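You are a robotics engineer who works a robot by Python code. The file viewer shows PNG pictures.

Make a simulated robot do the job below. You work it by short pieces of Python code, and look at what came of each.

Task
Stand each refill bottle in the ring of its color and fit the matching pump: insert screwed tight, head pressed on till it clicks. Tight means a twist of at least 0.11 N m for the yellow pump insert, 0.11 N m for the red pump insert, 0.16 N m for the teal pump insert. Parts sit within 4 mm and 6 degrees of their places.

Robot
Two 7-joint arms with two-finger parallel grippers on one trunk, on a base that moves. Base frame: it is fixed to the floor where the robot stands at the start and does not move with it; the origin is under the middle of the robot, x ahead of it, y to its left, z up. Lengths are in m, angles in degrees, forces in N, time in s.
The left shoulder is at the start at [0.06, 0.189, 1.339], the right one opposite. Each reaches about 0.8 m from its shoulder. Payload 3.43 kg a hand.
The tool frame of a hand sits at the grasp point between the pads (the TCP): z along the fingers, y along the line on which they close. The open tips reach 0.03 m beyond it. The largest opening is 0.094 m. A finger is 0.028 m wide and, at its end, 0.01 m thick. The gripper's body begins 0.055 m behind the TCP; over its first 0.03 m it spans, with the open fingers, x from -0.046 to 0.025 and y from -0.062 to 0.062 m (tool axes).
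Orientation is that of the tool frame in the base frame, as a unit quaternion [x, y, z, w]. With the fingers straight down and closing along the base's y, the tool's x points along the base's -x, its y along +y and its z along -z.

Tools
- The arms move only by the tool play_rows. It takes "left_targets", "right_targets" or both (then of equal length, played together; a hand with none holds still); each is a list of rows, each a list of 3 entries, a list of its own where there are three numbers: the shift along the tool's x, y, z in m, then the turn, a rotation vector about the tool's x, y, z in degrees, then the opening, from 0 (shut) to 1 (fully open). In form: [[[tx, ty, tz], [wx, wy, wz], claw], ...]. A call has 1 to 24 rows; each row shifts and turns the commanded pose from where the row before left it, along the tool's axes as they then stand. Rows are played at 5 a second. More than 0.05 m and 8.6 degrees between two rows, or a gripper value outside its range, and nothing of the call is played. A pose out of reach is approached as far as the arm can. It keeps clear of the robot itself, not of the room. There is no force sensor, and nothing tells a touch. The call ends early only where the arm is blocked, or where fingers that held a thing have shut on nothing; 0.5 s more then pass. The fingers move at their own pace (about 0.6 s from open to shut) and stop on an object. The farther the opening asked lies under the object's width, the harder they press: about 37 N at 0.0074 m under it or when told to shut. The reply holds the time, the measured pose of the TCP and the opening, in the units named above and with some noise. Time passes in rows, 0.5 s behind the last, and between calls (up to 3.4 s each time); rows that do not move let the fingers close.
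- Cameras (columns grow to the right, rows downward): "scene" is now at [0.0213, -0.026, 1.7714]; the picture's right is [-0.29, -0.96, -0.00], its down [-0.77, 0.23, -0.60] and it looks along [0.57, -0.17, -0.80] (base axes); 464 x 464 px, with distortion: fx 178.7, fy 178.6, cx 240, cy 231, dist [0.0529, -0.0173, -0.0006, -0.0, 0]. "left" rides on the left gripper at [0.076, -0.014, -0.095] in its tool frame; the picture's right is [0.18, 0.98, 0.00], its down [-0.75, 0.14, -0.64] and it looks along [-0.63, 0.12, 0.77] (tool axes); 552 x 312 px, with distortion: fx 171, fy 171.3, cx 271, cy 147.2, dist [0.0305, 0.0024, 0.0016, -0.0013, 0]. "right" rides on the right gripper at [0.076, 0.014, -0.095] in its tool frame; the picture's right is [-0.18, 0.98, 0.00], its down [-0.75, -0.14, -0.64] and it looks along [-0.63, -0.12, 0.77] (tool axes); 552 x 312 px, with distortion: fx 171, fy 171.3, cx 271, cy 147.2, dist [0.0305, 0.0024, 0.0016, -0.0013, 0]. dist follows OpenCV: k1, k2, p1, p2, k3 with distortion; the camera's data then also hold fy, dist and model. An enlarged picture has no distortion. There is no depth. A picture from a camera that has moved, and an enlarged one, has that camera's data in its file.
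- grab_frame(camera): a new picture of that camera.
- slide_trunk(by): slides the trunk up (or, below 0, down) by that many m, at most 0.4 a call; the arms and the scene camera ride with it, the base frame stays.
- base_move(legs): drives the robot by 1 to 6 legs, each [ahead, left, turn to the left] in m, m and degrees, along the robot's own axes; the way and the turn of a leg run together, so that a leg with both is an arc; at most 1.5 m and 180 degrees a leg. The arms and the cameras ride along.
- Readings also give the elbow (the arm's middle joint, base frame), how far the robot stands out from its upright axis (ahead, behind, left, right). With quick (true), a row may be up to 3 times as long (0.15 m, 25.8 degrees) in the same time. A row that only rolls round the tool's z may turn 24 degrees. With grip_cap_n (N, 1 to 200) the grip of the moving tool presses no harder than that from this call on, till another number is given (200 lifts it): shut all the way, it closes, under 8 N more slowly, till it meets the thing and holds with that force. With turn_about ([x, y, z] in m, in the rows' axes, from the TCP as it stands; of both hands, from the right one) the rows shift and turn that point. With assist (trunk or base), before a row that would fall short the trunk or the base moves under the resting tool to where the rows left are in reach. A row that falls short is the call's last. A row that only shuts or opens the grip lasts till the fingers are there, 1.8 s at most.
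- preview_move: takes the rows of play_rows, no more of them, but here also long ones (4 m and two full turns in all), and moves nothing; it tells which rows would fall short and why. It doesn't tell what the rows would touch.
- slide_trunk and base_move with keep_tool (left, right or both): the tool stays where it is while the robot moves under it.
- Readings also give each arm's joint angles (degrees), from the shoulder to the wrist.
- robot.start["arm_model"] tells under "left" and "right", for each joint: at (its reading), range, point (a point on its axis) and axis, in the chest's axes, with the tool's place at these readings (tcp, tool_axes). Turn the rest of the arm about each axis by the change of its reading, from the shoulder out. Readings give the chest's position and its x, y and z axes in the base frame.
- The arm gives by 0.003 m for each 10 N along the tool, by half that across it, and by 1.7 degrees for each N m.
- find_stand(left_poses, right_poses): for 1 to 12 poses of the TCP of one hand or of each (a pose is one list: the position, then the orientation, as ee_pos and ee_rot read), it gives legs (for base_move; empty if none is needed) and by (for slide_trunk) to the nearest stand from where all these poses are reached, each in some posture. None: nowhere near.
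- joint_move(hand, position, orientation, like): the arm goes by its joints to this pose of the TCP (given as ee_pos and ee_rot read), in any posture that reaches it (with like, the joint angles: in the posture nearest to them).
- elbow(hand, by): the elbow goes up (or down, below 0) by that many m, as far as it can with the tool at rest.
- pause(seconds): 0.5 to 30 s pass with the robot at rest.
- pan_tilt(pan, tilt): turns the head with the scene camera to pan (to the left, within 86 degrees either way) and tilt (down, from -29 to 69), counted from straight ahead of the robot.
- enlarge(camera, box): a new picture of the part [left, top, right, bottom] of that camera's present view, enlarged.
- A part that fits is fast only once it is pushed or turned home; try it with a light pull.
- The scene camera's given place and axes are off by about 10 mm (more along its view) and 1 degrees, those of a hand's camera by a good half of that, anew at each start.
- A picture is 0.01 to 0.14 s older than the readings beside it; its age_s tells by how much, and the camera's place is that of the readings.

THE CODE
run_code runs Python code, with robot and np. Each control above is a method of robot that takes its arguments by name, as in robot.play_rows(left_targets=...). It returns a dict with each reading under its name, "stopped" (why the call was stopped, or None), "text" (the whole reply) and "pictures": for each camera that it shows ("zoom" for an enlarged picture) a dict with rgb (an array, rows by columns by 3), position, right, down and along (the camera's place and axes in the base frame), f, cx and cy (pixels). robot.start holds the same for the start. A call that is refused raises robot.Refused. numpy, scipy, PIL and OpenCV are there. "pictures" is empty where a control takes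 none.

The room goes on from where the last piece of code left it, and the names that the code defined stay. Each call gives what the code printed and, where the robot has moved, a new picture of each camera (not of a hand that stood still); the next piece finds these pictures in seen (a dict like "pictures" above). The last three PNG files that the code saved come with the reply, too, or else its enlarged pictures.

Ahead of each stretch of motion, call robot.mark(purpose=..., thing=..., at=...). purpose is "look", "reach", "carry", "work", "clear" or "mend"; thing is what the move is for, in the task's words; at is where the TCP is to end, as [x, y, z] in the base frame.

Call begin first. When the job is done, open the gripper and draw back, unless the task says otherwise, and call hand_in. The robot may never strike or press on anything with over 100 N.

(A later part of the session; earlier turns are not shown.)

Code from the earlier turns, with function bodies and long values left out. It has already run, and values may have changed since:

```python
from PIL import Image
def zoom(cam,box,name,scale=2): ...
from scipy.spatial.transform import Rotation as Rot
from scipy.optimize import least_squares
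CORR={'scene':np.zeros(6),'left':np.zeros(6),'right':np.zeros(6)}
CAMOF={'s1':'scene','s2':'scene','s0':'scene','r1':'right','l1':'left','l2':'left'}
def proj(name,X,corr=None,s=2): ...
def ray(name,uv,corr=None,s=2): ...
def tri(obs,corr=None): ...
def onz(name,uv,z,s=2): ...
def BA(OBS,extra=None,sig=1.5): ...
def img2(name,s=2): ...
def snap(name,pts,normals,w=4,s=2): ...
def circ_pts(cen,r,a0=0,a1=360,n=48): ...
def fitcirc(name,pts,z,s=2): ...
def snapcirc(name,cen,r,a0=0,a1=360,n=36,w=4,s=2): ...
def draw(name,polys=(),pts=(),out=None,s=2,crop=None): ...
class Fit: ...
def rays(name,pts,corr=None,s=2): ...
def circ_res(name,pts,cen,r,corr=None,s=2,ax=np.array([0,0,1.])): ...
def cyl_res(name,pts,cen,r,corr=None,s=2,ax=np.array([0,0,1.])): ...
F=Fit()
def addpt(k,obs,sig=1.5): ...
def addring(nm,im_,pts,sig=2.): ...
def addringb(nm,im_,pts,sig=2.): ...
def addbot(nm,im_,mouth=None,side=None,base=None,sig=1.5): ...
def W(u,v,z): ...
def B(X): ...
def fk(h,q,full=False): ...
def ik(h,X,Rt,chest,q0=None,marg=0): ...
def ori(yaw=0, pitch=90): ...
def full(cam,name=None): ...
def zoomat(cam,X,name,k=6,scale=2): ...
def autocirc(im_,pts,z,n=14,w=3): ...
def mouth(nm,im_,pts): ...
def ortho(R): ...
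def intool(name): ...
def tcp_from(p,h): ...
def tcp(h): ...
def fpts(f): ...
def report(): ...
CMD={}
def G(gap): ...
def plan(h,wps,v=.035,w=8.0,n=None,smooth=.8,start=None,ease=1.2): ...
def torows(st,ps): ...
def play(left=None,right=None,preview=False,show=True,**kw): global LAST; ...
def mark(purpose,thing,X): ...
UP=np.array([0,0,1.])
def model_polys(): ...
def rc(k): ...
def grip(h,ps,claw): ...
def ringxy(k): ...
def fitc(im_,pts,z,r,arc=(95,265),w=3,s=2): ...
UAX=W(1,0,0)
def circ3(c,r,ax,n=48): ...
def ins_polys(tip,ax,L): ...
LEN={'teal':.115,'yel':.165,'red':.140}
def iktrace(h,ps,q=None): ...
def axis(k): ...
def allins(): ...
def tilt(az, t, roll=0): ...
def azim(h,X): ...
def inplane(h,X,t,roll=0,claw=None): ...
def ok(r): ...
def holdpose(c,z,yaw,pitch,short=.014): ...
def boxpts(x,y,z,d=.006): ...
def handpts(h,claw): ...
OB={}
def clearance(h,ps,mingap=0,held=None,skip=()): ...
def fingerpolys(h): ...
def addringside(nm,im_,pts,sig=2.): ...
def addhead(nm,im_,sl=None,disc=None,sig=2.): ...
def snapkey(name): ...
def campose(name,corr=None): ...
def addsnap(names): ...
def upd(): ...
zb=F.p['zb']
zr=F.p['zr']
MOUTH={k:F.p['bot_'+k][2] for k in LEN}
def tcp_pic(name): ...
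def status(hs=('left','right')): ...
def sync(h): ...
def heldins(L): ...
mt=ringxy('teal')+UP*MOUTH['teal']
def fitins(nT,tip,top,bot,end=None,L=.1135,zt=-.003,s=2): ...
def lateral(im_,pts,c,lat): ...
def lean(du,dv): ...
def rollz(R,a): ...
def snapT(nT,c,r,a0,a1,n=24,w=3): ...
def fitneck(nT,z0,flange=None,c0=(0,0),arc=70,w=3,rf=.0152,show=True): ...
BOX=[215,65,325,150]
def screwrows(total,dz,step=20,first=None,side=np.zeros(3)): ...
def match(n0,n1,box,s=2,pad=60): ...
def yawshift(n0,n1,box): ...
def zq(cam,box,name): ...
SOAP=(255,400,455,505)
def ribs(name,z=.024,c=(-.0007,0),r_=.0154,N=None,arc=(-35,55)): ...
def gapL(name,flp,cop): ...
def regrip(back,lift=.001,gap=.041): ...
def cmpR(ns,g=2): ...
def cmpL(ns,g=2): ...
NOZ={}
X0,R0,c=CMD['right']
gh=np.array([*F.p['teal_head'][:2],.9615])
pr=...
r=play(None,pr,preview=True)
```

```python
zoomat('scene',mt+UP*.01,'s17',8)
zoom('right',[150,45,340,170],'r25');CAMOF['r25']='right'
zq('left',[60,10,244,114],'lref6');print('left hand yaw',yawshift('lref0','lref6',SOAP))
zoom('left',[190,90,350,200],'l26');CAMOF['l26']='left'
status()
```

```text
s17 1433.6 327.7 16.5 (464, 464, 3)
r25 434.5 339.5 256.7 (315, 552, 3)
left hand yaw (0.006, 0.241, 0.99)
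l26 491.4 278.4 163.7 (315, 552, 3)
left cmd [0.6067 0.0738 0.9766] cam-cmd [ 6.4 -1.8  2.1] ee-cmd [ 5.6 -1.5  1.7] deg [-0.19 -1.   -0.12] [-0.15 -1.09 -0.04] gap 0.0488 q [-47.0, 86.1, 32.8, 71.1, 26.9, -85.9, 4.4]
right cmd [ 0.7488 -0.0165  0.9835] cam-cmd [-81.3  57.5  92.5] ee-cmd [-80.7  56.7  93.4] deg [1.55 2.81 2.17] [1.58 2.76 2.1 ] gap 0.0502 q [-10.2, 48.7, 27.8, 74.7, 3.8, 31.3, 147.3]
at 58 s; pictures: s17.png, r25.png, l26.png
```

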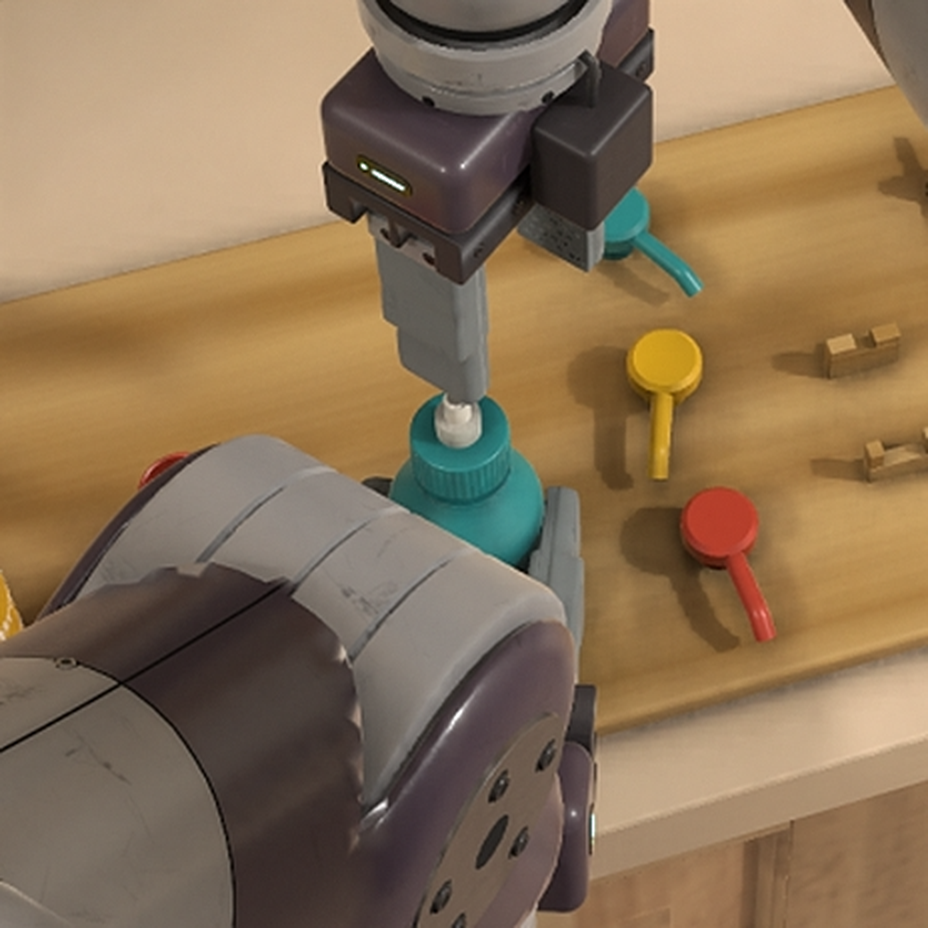

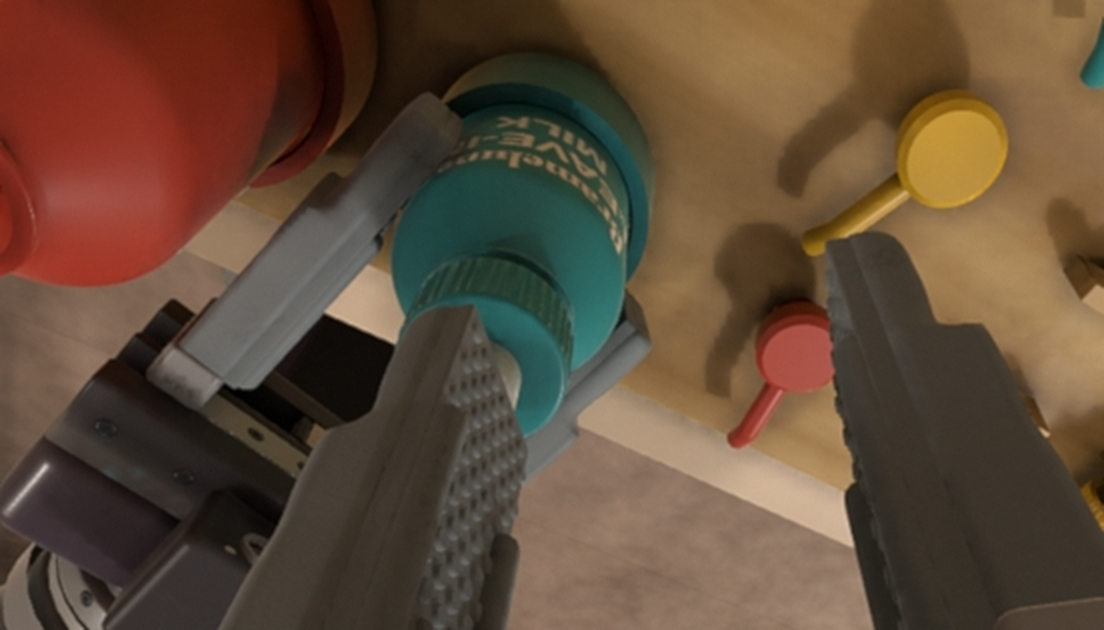

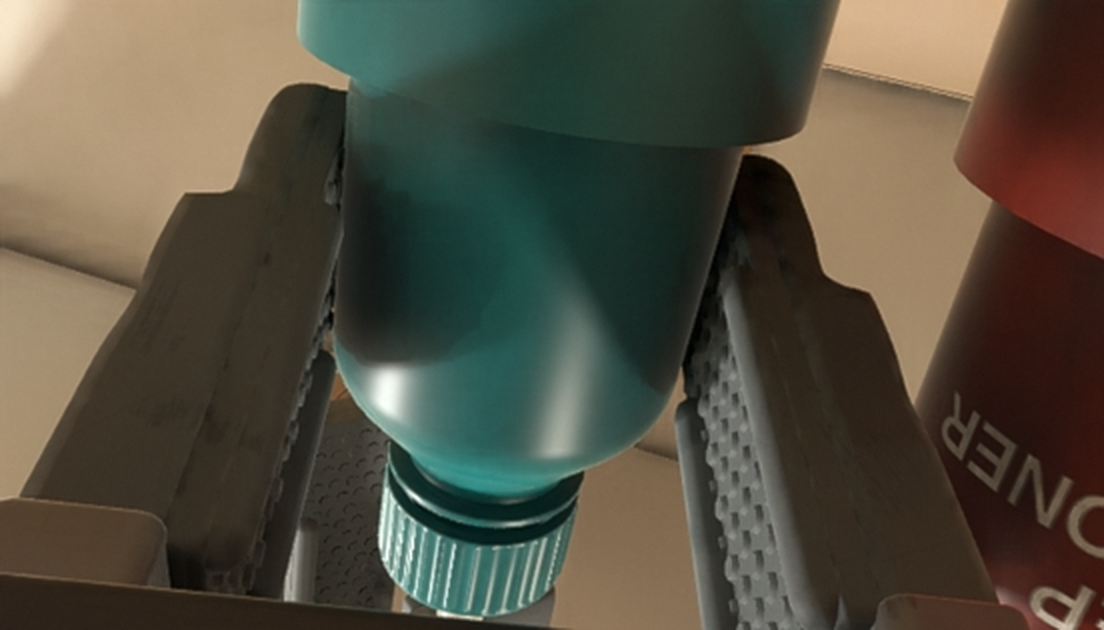

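```python
sync('right'); CMD['right'][2]=G(.05); X0=CMD['right'][0]
mark('mend','teal refill bottle',X0+UP*.02)
pr=plan('right',[(X0+UP*.02,ori(-143),None)],v=.01,n=4)
pl=[list(CMD['left'])]*2+[[CMD['left'][0],CMD['left'][1],G(g)] for g in(.054,.058,.058)]
play(pl,pr)
zoomat('scene',mt+UP*.01,'s18',8)
zoom('right',[150,45,340,170],'r26');CAMOF['r26']='right'
zoom('left',[190,90,350,200],'l27');CAMOF['l27']='left'
```

```text
t 59.3 chest [0.2287, 0.0659, 1.394]
left cmd [0.6067 0.0738 0.9766] cam-cmd [ 8.  -1.2  1.2] ee-cmd [ 6.  -1.9  1.4] deg [ 0.13 -0.17 -0.07] [ 0.15 -0.19 -0.07] gap 0.0576 q [-47.0, 85.5, 32.9, 71.7, 26.9, -85.2, 4.4]
right cmd [0.6678 0.0406 1.0965] cam-cmd [ 0.1  0.4 -2.2] ee-cmd [-1.5 -0.3 -2.4] deg [-0.17 -0.4   0.4 ] [-0.23 -0.53  0.14] gap 0.05 q [-11.4, 43.6, 29.2, 78.9, -0.7, 27.7, 154.2]
s18 1433.6 327.7 8.4 (464, 464, 3)
r26 434.5 339.5 256.7 (315, 552, 3)
l27 491.4 278.4 163.7 (315, 552, 3)
at 60 s; pictures: scene, right, left, s18.png, r26.png, l27.png
```

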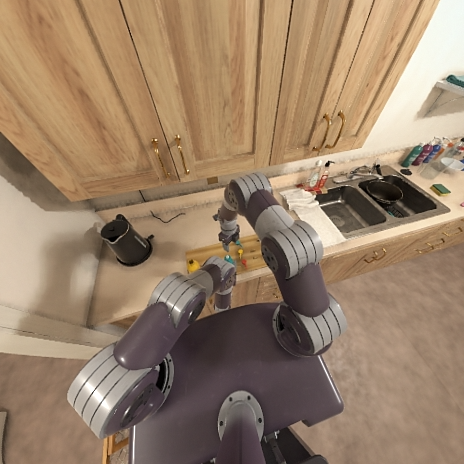

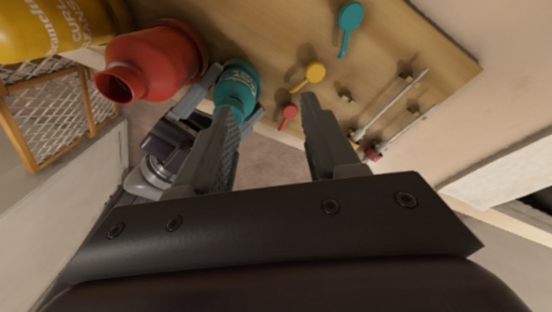

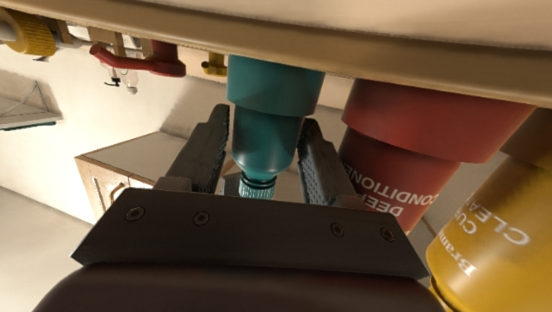

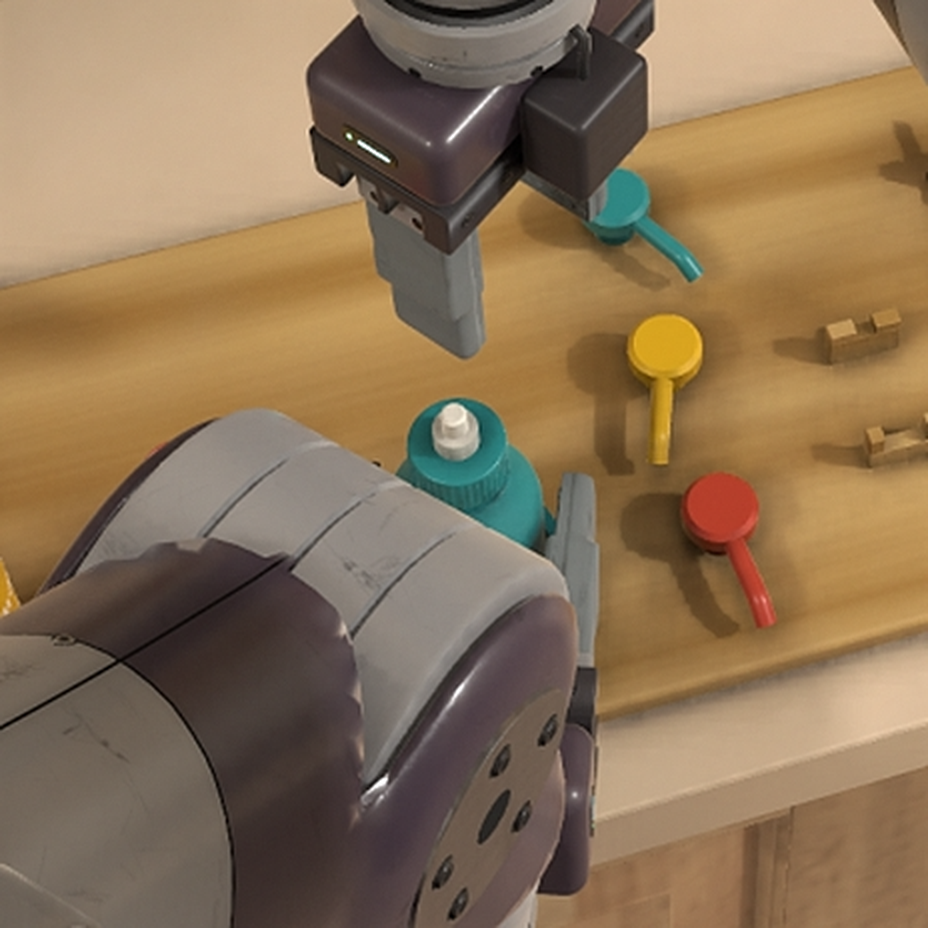

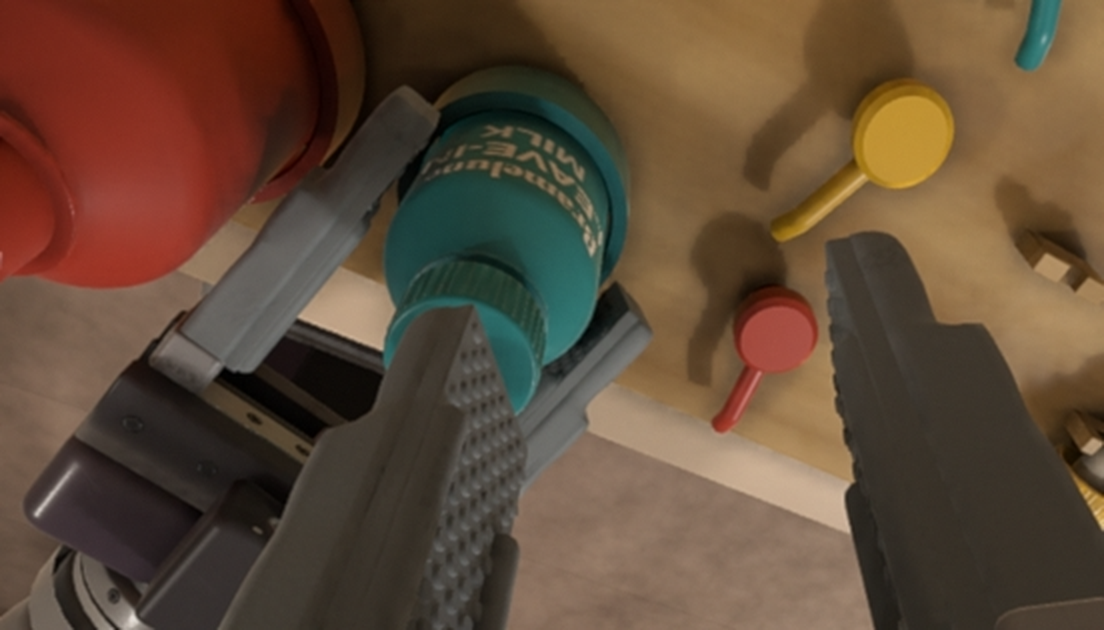

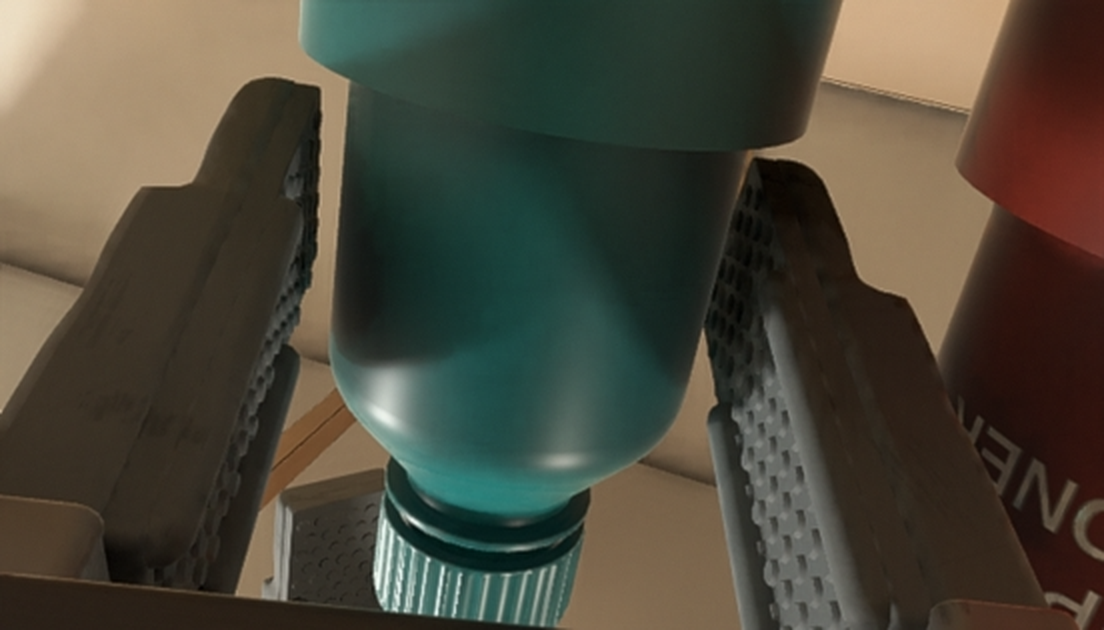

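```python
def headpolys(): return [circ_pts(F.p[k+'_head']-UP*.0012,.013) for k in LEN]
zoomat('scene',W(.67,-.09,.94),'s19',6); draw('s19',allins()+headpolys()+[circ_pts([*ringxy('teal')[:2],1.048],.0035)],out='s19')
zoom('right',[270,0,500,175],'r27');CAMOF['r27']='right'; draw('r27',allins()+headpolys()+[circ_pts(*rc(k)) for k in LEN],out='r27')
zoom('right',[40,0,290,143],'r28');CAMOF['r28']='right'; draw('r28',[circ_pts(*rc(k)) for k in LEN]+[circ_pts([*ringxy(k)[:2],MOUTH[k]],.0122) for k in LEN],out='r28')
```

```text
s19 1067.5 149.1 107.4 (464, 464, 3)
r27 312.9 77.7 263.7 (315, 552, 3)
r28 384.2 499.2 323.8 (315, 552, 3)
at 60 s; pictures: s19.png, r27.png, r28.png
```

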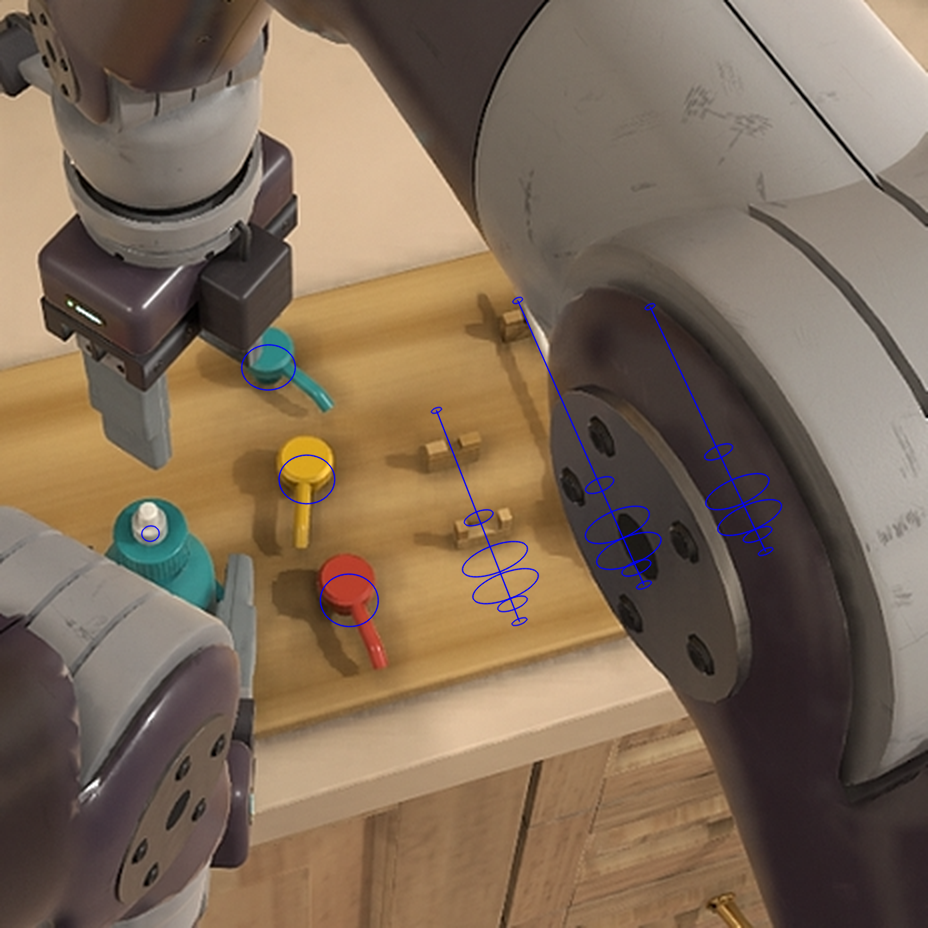

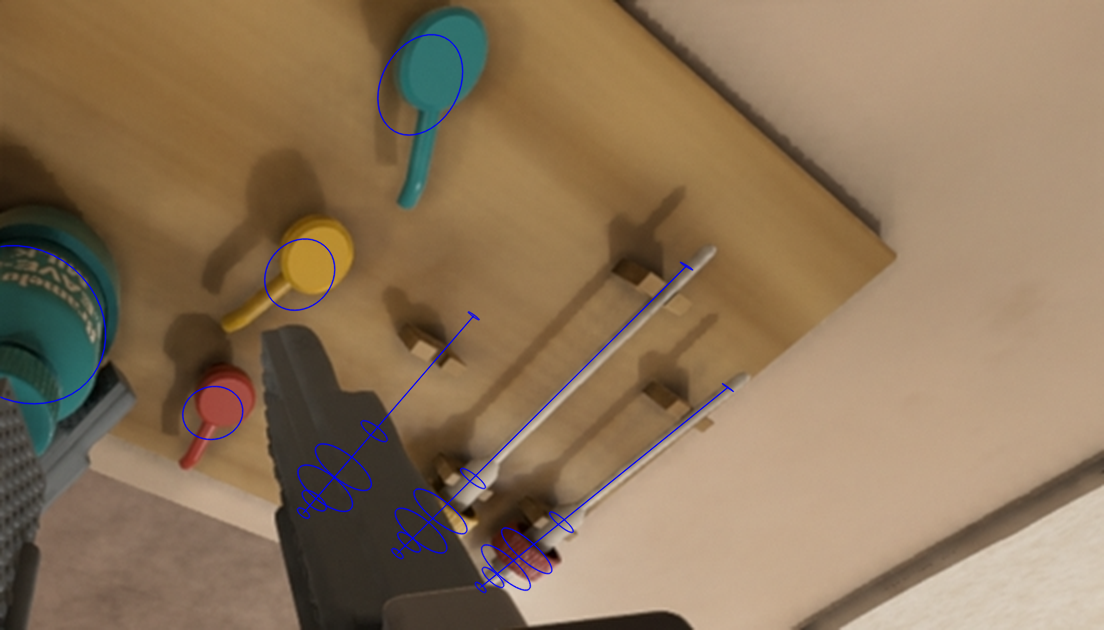

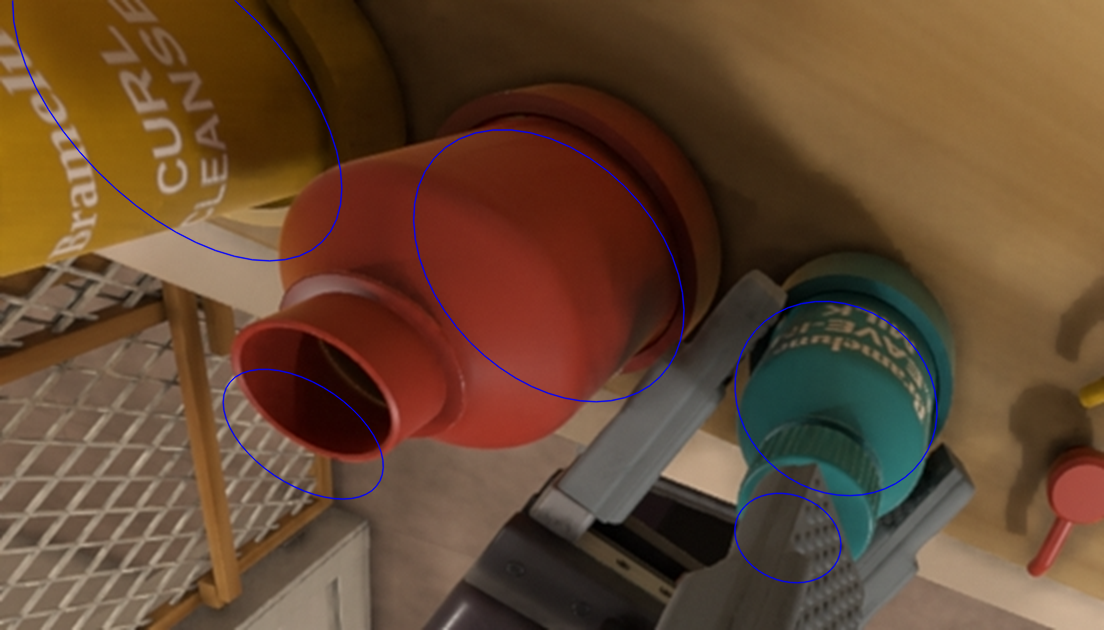

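```python
import copy
P0=copy.deepcopy(F.p); BC=W(.67,0,0)
def moved(P,b):
    R=Rot.from_euler('z',b[2]).as_matrix(); Q=dict(P)
    for k,v in P.items():
        if k.startswith(('ring_','bot_')) or np.size(v)==3:
            v=np.array(v,float); v[:2]=(R@(np.r_[v[:2],0]-BC)+BC)[:2]+b[:2]; Q[k]=v
    return Q
def locate(pts={},rings=(),sides=(),board=True,b0=None,sb=(.02,.02,.05)):
    Fb=Fit(); Fb.p=dict(CORR); Fb.p['board']=np.array(BOARD if b0 is None else b0,float); free=['board'] if board else []
    for n in set(list(pts)+[x[1] for x in list(rings)+list(sides)]):
        k=snapkey(n)
        if k not in free: Fb.p[k]=np.zeros(6); free.append(k); Fb.add(k,lambda p,k=k:p[k]/np.array([.001]*3+[.0015]*3))
    bb=Fb.p['board'].copy(); Fb.add('bp',lambda p:(p['board']-bb)/np.array(sb))
    for n,o in pts.items(): Fb.add(n,lambda p,n=n,o=o:(proj(n,np.array([moved({k:P0[k]},p['board'])[k] for k in o]),p)-np.array(list(o.values())))/2.)
    for k,n,q in rings: Fb.add('ring'+k+n,lambda p,k='ring_'+k,n=n,q=q:circ_res(n,q,[*moved({k:P0[k]},p['board'])[k][:2],zr],P0[k][2],p)/2.)
    for k,n,q in sides: Fb.add('side'+k+n,lambda p,k='ring_'+k,n=n,q=q:cyl_res(n,q,[*moved({k:P0[k]},p['board'])[k][:2],zr],P0[k][2],p)/2.)
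    Fb.solve(False,free); CORR.update({k:Fb.p[k] for k in free if k!='board'})
    print('board',B([*Fb.p['board'][:2],0])*1000,np.degrees(Fb.p['board'][2]),{k[:10]:np.round(B(Fb.p[k][:3])*1000,1) for k in free if k!='board'},{n[:12]:round(float(np.sqrt(np.mean(np.square(fn(Fb.p))))),2) for n,fn in Fb.terms})
    return Fb.p['board']
BOARD=np.zeros(3)
BOARD=locate({'s19':{'red_head':(346,579),'yel_head':(305,458)},'r27':{'teal_head':(441,66),'yel_head':(315,258),'red_head':(222,403),'yel_end':(712,251),'red_end':(745,378),'b_far_r':(895,257)}},
  [('teal','l27',[(450,113),(600,145),(720,151)])],[('teal','l27',[(301,25),(840,10),(808,130)]),('red','l27',[(1006,10),(957,163)])])
def setboard():
    F.p.update(moved(P0,BOARD))
    for k in LEN:
        c=ringxy(k)[:2]
        for n in('ring_','body_','neck_','stem_','top_'):
            if n+k in OB: OB[n+k]=(c,)+OB[n+k][1:]
        if 'head_'+k in OB: OB['head_'+k]=(F.p[k+'_head'][:2],.013,zb+.02)
        if 'ins_'+k in OB: OB['ins_'+k]=((F.p[k+'_stem']+UAX*.025)[:2],.017,zb+.032)
setboard()
draw('r27',allins()+headpolys()+[circ_pts(*rc(k)) for k in LEN],out='r27')
draw('r28',[circ_pts(*rc(k)) for k in LEN]+[circ_pts([*ringxy(k)[:2],MOUTH[k]],.0122) for k in LEN]+[circ_pts([*ringxy('teal')[:2],MOUTH['teal']+z],.0153) for z in(-.0165,-.013,.001)],out='r28')
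print('stem',B(onz('s19',(148,512),1.048)),B(ringxy('teal')))
XL,RL=tcp_pic('l27'); lat=RL[:,1]*[1,1,0]; c0=ringxy('teal')+UP*.97
print(B(XL),RL.T@(c0+UP*.003-XL),'body',lateral('l27',[(348,100),(333,330),(748,160),(700,330)],c0,lat),'flange',lateral('l27',[(385,480),(590,503)],c0,lat))
```

```text
board [ 8.8421 -1.4567  0.    ] -0.1858493139346562 {'snap_left_': array([-0.9, -0. , -0.2]), 'snap_scene': array([-0.2,  0.1, -0.2]), 'snap_right': array([ 1.2, -0.1, -0.4])} {'snap_left_0.': 0.4, 'snap_scene_0': 0.23, 'snap_right_0': 0.53, 'bp': 0.26, 's19': 0.28, 'r27': 1.08, 'ringteall27': 0.65, 'sideteall27': 0.81, 'sideredl27': 1.09}
stem [0.629  0.0677 1.048 ] [0.6293 0.0675 0.    ]
[0.6141 0.0725 0.9776] [0.0006 0.0005 0.0167] body [ 0.02 24.85] flange [-0.08 15.4 ]
at 60 s; pictures: r27.png, r28.png
```

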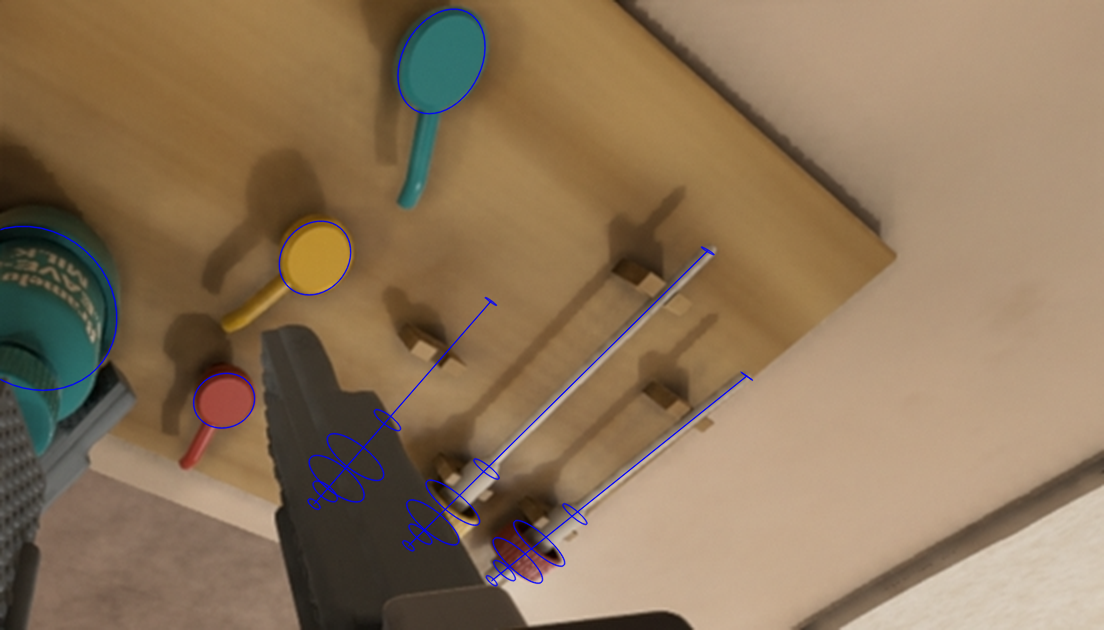

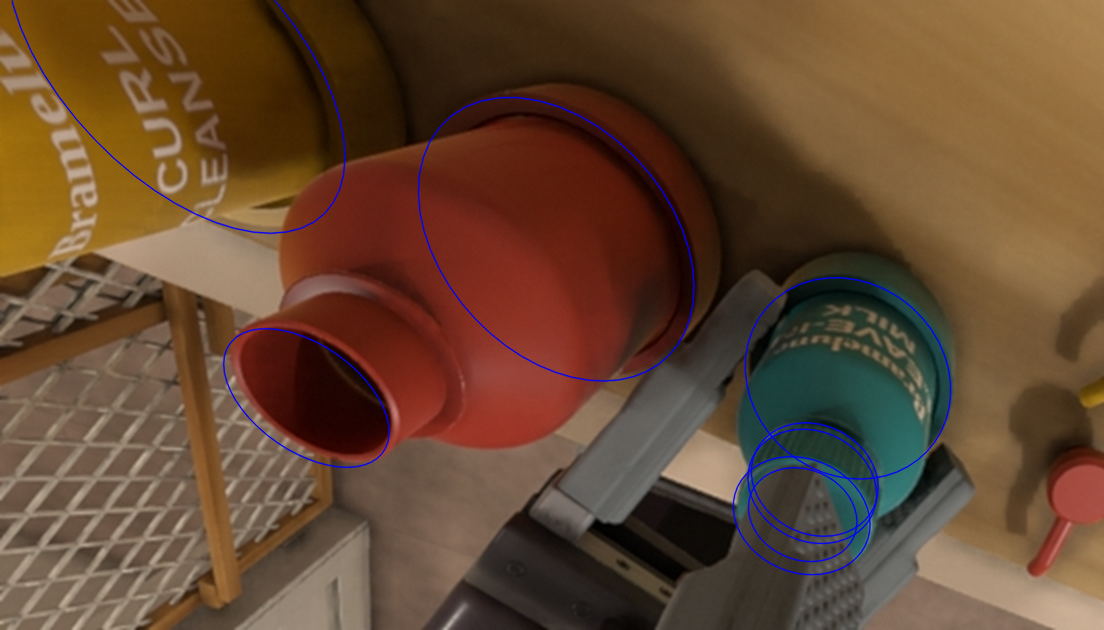

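```python
def go(left=None,right=None,need=.003,mingap=0,held=None,skip=(),**kw):
    for h,ps in(('left',left),('right',right)):
        if ps and max(np.linalg.norm(p[0]-CMD[h][0]) for p in ps)>.004:
            assert clearance(h,ps,mingap,held if h=='right' else None,skip)>need,'too close'
    assert ok(play(left,right,preview=True)),'out of reach'
    return play(left,right,**kw)
CMD['left'][:2]=tcp_pic('l27'); CMD['right'][:2]=tcp_pic('r27')
gh=np.array([*F.p['teal_head'][:2],.9615]); X0=CMD['right'][0]
pr=plan('right',[(gh+W(-.05,.03,.122),ori(-146),None),(gh+UP*.055,None,None),(gh+UP*.02,None,G(.044))],v=.03,smooth=.45,ease=2)
pl=[list(CMD['left'])]+[[CMD['left'][0],CMD['left'][1],0]]
mark('reach','teal pump head',gh); go(pl,pr,grip_cap_n=20)
zoom('right',[200,55,340,150],'r29');CAMOF['r29']='right'; draw('r29',headpolys()[:1],out='r29')
```

```text
right clear mm {'head_teal': (11.3, 8), 'stem_teal': (15.0, 1)}
every row is in reach
t 61.6 chest [0.2286, 0.0662, 1.3943]
left cmd [0.6141 0.0725 0.9776] cam-cmd [-0.6 -0.5 -0.1] ee-cmd [-0.4 -1.6  1.1] deg [ 0.23 -0.11 -0.04] [ 0.09 -0.02  0.07] gap 0.0485 q [-47.1, 85.6, 32.9, 71.6, 26.9, -85.2, 4.3]
right cmd [ 0.7576 -0.0182  0.9815] cam-cmd [-3.1 -3.  -0.1] ee-cmd [-2.1 -2.6  0.4] deg [-0.12  0.01 -0.17] [-0.1  -0.05 -0.09] gap 0.0448 q [-2.7, 79.7, 15.3, 45.1, -0.2, 39.6, 148.5]
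r29 570.5 278.8 305.1 (315, 552, 3)
at 62 s; pictures: scene, right, left, r29.png
```

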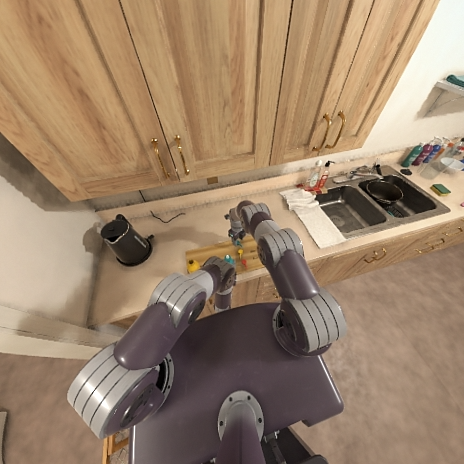

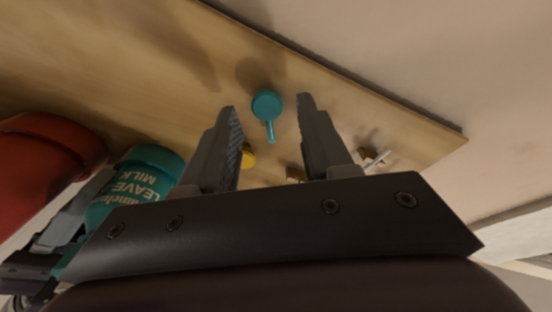

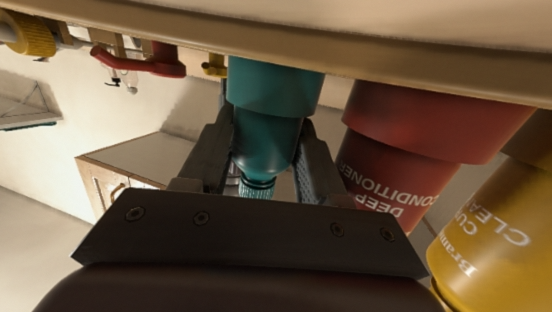

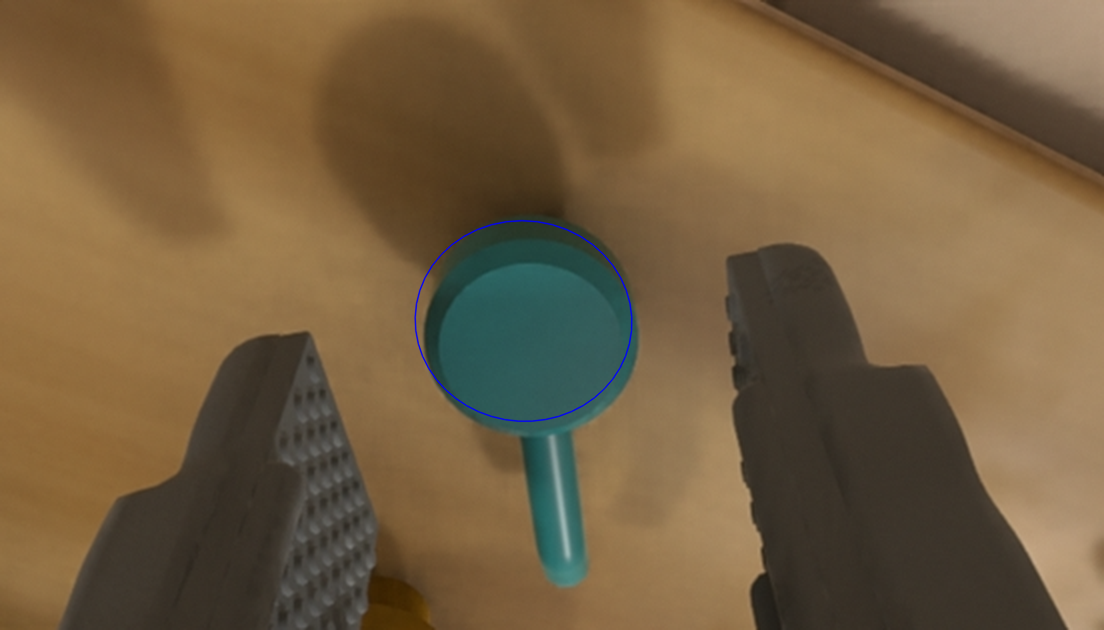

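```python
def headtop(name,z0,pts=None,c0=(0,0),rt=None,w=4):
    nT=intool(name)
    x=fitcirc(nT,pts,z0)[0] if pts is not None else [*c0,.011]
    for w_ in(w,2.5):
        q=snapcirc(nT,[x[0],x[1],z0],x[2],-80,100,30,w_); q2=snapcirc(nT,[x[0],x[1],z0],x[2],150,230,10,w_)
        x,e=fitcirc(nT,np.concatenate([q,q2]) if len(q2) else q,z0)
    print('head top in tool mm',np.round(x*1000,2),'z',round(z0*1000,1),'res',round(e,2)); return x
x=headtop('r29',.037,[(439,345),(622,345),(530,263),(530,431)])
X0,R0,c=CMD['right']
Xg=X0+R0@[x[0],x[1],.020]
pr=grip('right',plan('right',[(Xg,None,G(.036))],v=.01,n=4),0)
go(None,pr,mingap=.036,skip=('head_teal',),grip_cap_n=35)
zoom('right',BOX,'r30');CAMOF['r30']='right'
```

```text
head top in tool mm [ 1.48 -0.53 11.15] z 37.0 res 0.4
right clear mm {'counter': (14.9, 4), 'board': (6.9, 4)}
every row is in reach
t 63.2 chest [0.2282, 0.0664, 1.3944]
right cmd [ 0.7585 -0.0169  0.9615] cam-cmd [-2.3 -0.6  1.3] ee-cmd [-3.2  0.7  0.8] deg [ 0.11  0.14 -0.1 ] [ 0.05  0.16 -0.09] gap 0.0243 q [-3.0, 85.2, 13.0, 40.7, 0.0, 41.2, 148.6]
r30 637.0 279.4 304.1 (315, 552, 3)
at 63 s; pictures: scene, right, r30.png
```

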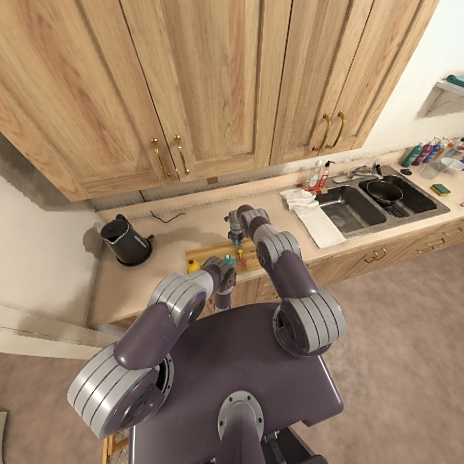

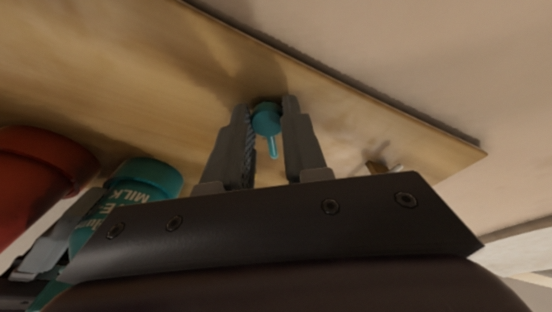

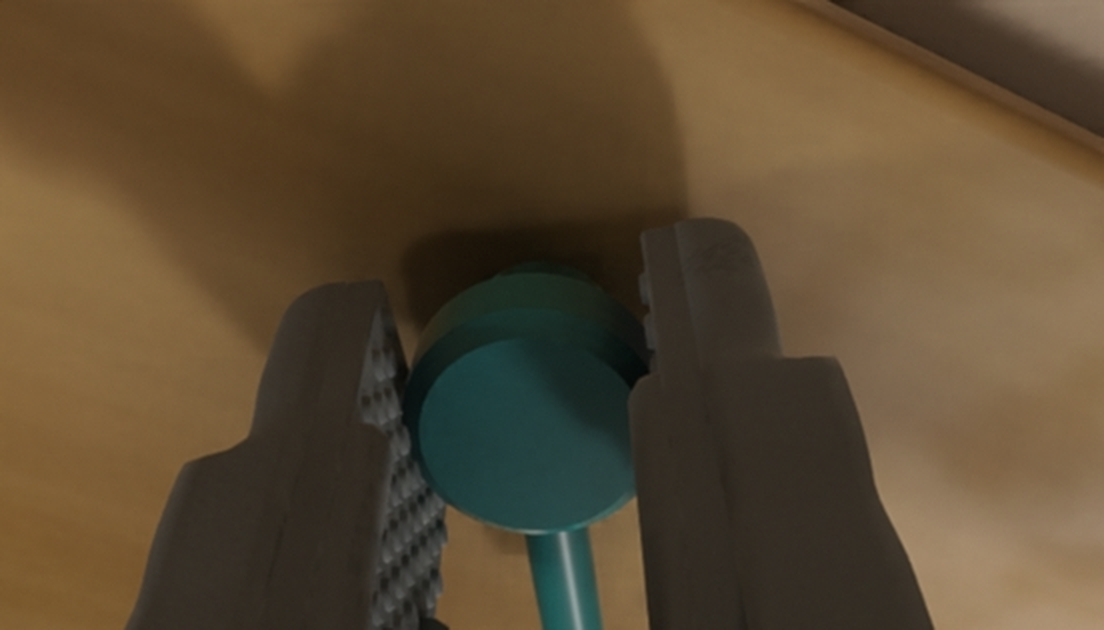

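```python
hx=headtop('r30',.0175,[(419,435),(530,338),(535,532),(620,380)])
HELDH=np.concatenate([boxpts((-.008,.008),(-.008,.008),(.02,.0375),.004),boxpts((-.042,0),(-.004,.004),(.019,.03),.004)])
CMD['right'][0]=CMD['right'][0]+W(-.002,-.001,.0005)
STEM={k:MOUTH[k]+.019 for k in LEN}
X0,R0,c=CMD['right']; Rn=ori(-150)
Xs=ringxy('teal')+UP*(STEM['teal']+.0375)
pr=plan('right',[(X0+UP*.04,None,None),(Xs+UP*.03+W(.045,-.03,0),Rn,None),(Xs+UP*.02,None,None)],v=.028,smooth=.6,ease=2)
mark('carry','teal pump head',Xs-UP*.009)
OB.pop('head_teal'); go(None,pr,mingap=.024,held=HELDH,need=.002)
zoom('right',BOX,'r31');CAMOF['r31']='right'
zoomat('scene',Xs-UP*.03,'s20',9)
```

```text
head top in tool mm [-1.44 -0.75 11.1 ] z 17.5 res 0.96
right clear mm {'stem_teal': (18.0, 11), 'counter': (11.0, 1), 'board': (3.0, 1)}
every row is in reach
t 65.9 chest [0.2282, 0.0667, 1.3943]
right cmd [0.6293 0.0675 1.1044] cam-cmd [ 0.7 -1.2  0.1] ee-cmd [ 0.3 -0.2  0.5] deg [ 0.01 -0.09 -0.55] [ 0.    0.   -0.46] gap 0.0243 q [-15.9, 37.0, 32.9, 85.4, -0.2, 24.6, 166.0]
r31 637.0 279.4 304.1 (315, 552, 3)
s20 1595.6 347.5 13.8 (464, 464, 3)
at 66 s; pictures: scene, right, r31.png, s20.png
```

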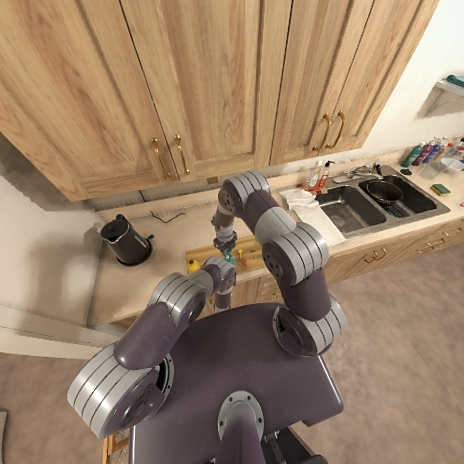

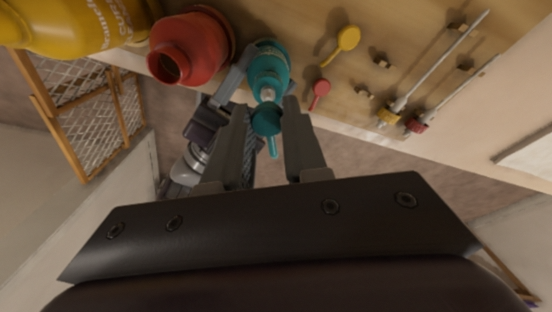

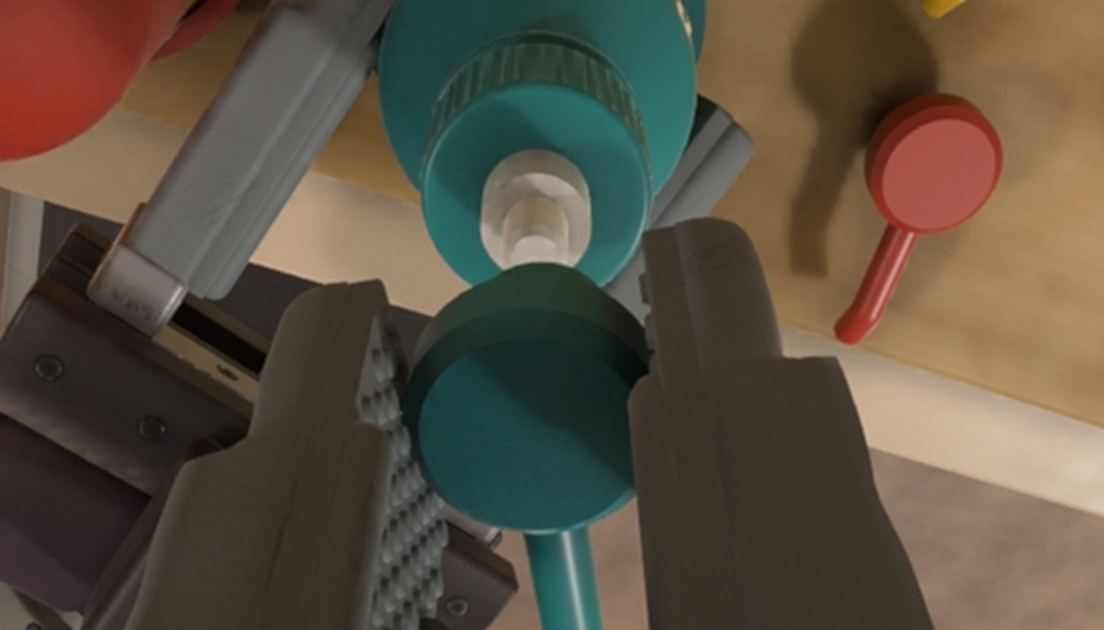

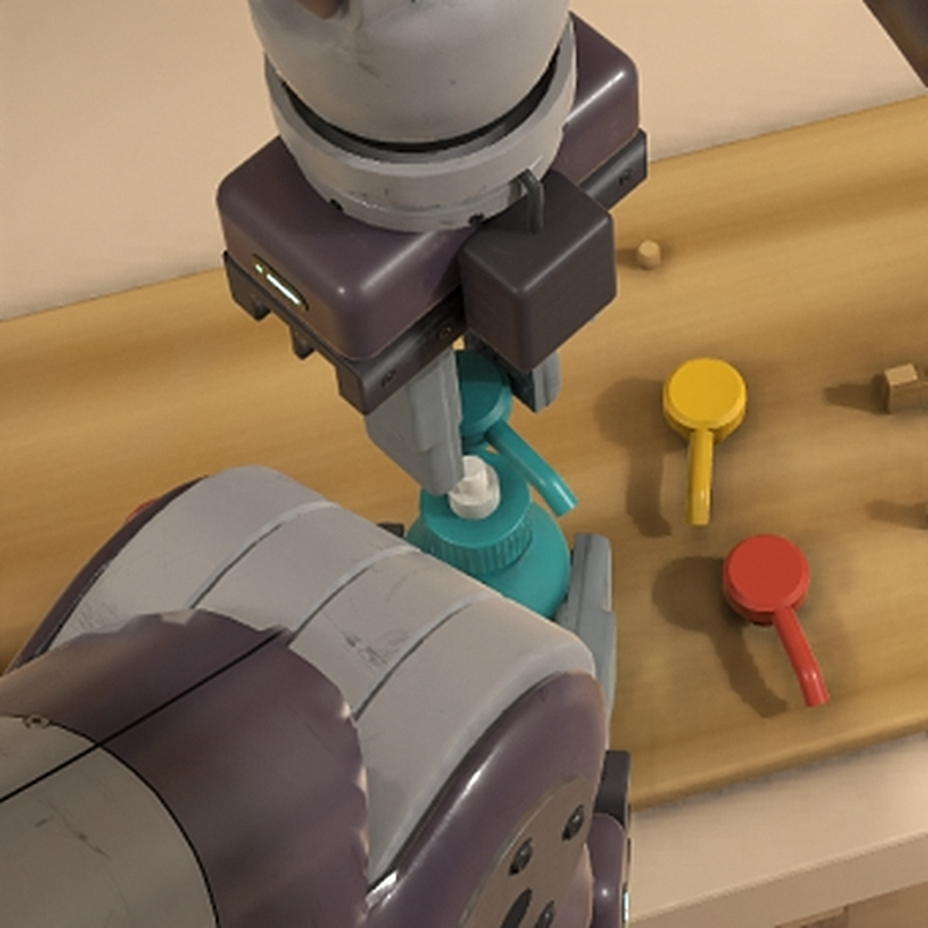

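```python
def fithead(name,top,sleeve,disc,z0=.0175):
    nT=intool(name)
    def f(x):
        a=np.array([x[3],x[4],1.]); a/=np.linalg.norm(a); T=x[:3]
        return np.r_[circ_res(nT,top,T,.01113,ax=a),circ_res(nT,sleeve,T+a*.02,.0078,ax=a),circ_res(nT,disc,T+a*.0075,.0129,ax=a)*.3,(x[2]-z0)/.0005,x[3:]/.01]
    s=least_squares(f,[0,0,z0,0,0],x_scale=.01); x=s.x; b=x[:3]+np.array([x[3],x[4],1])*.02
    print('head top',x[:3]*1000,'tilt',np.degrees(x[3:]),'sleeve end',b*1000,np.round(s.fun,1)); return b
hb=fithead('r31',[(419,435),(530,338),(535,532),(620,377),(452,366),(455,504),(615,510)],[(505,271),(540,262),(575,269)],[(450,303),(615,299)])
def fitstem(name,ctop,cbot,boss,bossbase,z0):
    nT=intool(name)
    f=lambda x:np.r_[circ_res(nT,ctop,x+[0,0,.0187],.0152),circ_res(nT,cbot,x+[0,0,.032],.0154),circ_res(nT,boss,x+[0,0,.009],.00712),circ_res(nT,bossbase,x+[0,0,.018],.00712),(x[2]-z0)/.0005]
    s=least_squares(f,[0,0,z0],x_scale=.01); print('stem tip',s.x*1000,np.round(s.fun,1)); return s.x
fitstem('r24',[(376,430),(440,535),(620,540)],[(535,225),(460,243),(610,245)],[(456,497),(613,497),(535,433)],[(535,385)],-.002)
st=fitstem('r31',[(421,195),(652,195),(460,276),(615,275)],[(537,42),(480,57),(595,58)],[(479,220),(592,220),(535,171)],[(537,149)],.0578)
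draw('r31T',ins_polys(st,UP,.05)[:4]+[circ_pts(hb,.0078),circ_pts(hb-UP*.02,.0111)])
```

```text
head top [ 0.1191  0.0161 14.7524] tilt [2.7667 2.3662] sleeve end [ 1.0849  0.8421 34.7524] [-0.8  1.3  1.5 -3.8 -0.3  1.   3.1  0.9  2.2  2.7  0.9  1.1 -5.5  4.8  4.1]
stem tip [-0.1121 -0.0267 -3.2919] [-0.2 -1.3 -2.5  3.4  2.7  1.6 -0.8  0.  -2.7 -7.3 -2.6]
stem tip [-0.4777 -0.1997 56.2398] [ 0.   0.5  1.5  1.5  1.6  1.5  2.3  0.8 -0.   0.9 -4.  -3.1]
at 66 s; pictures: r31T_o.png
```

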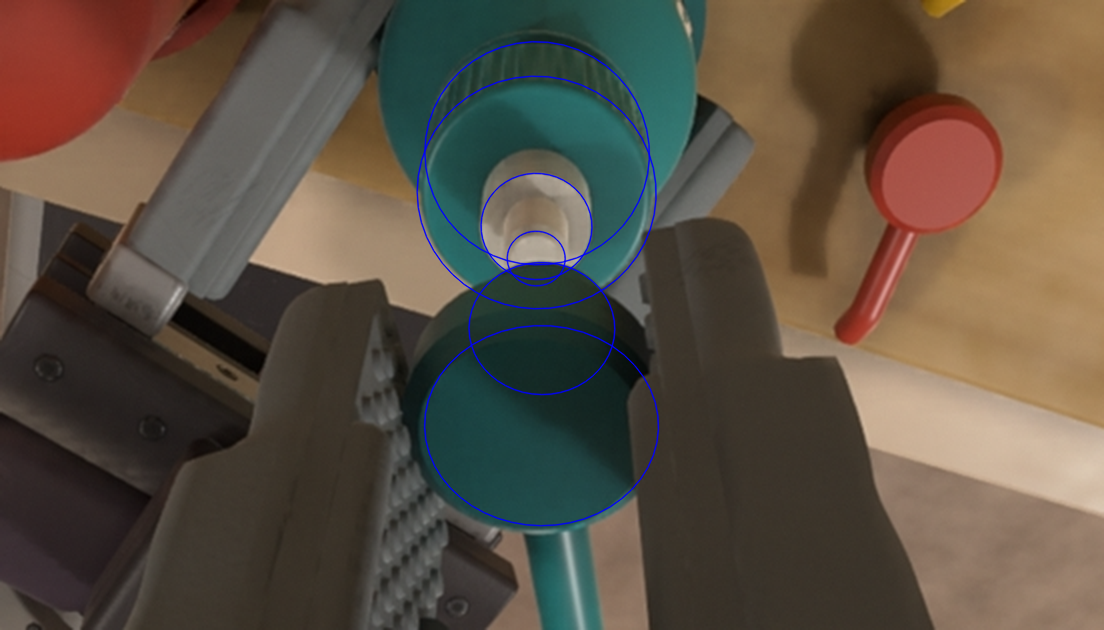

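```python
zq('right',[222,88,314,140],'r32')
I=img2('r32').astype(float); Image.fromarray((255*(I/255)**.55).clip(0,255).astype(np.uint8)).crop((330,0,790,630)).resize((920,1260),Image.LANCZOS).save('r32.png')
c=P0['red_head']
for nm,pts,r_ in(('sleeve bottom',[(580,165),(640,146)],.0078),('rim bottom',[(540,305),(600,283)],.0129),('rim top',[(560,368),(650,344),(720,331)],.0129),('top',[(570,384),(650,365),(560,416),(660,400)],.01113)):
    s=least_squares(lambda x:circ_res('r14',pts,[c[0],c[1],x[0]],r_),[.93 if nm=='sleeve bottom' else .937 if nm=='rim bottom' else .944],x_scale=.01); print(nm,s.x,np.round(s.fun,1))
```

```text
sleeve bottom [0.9251] [ 0.3 -0.3]
rim bottom [0.9382] [ 0.3 -0.3]
rim top [0.9452] [ 0.9 -0.8  0. ]
top [0.9447] [-11.2 -11.6  20.9  25.4]
at 66 s; pictures: r32.png
```

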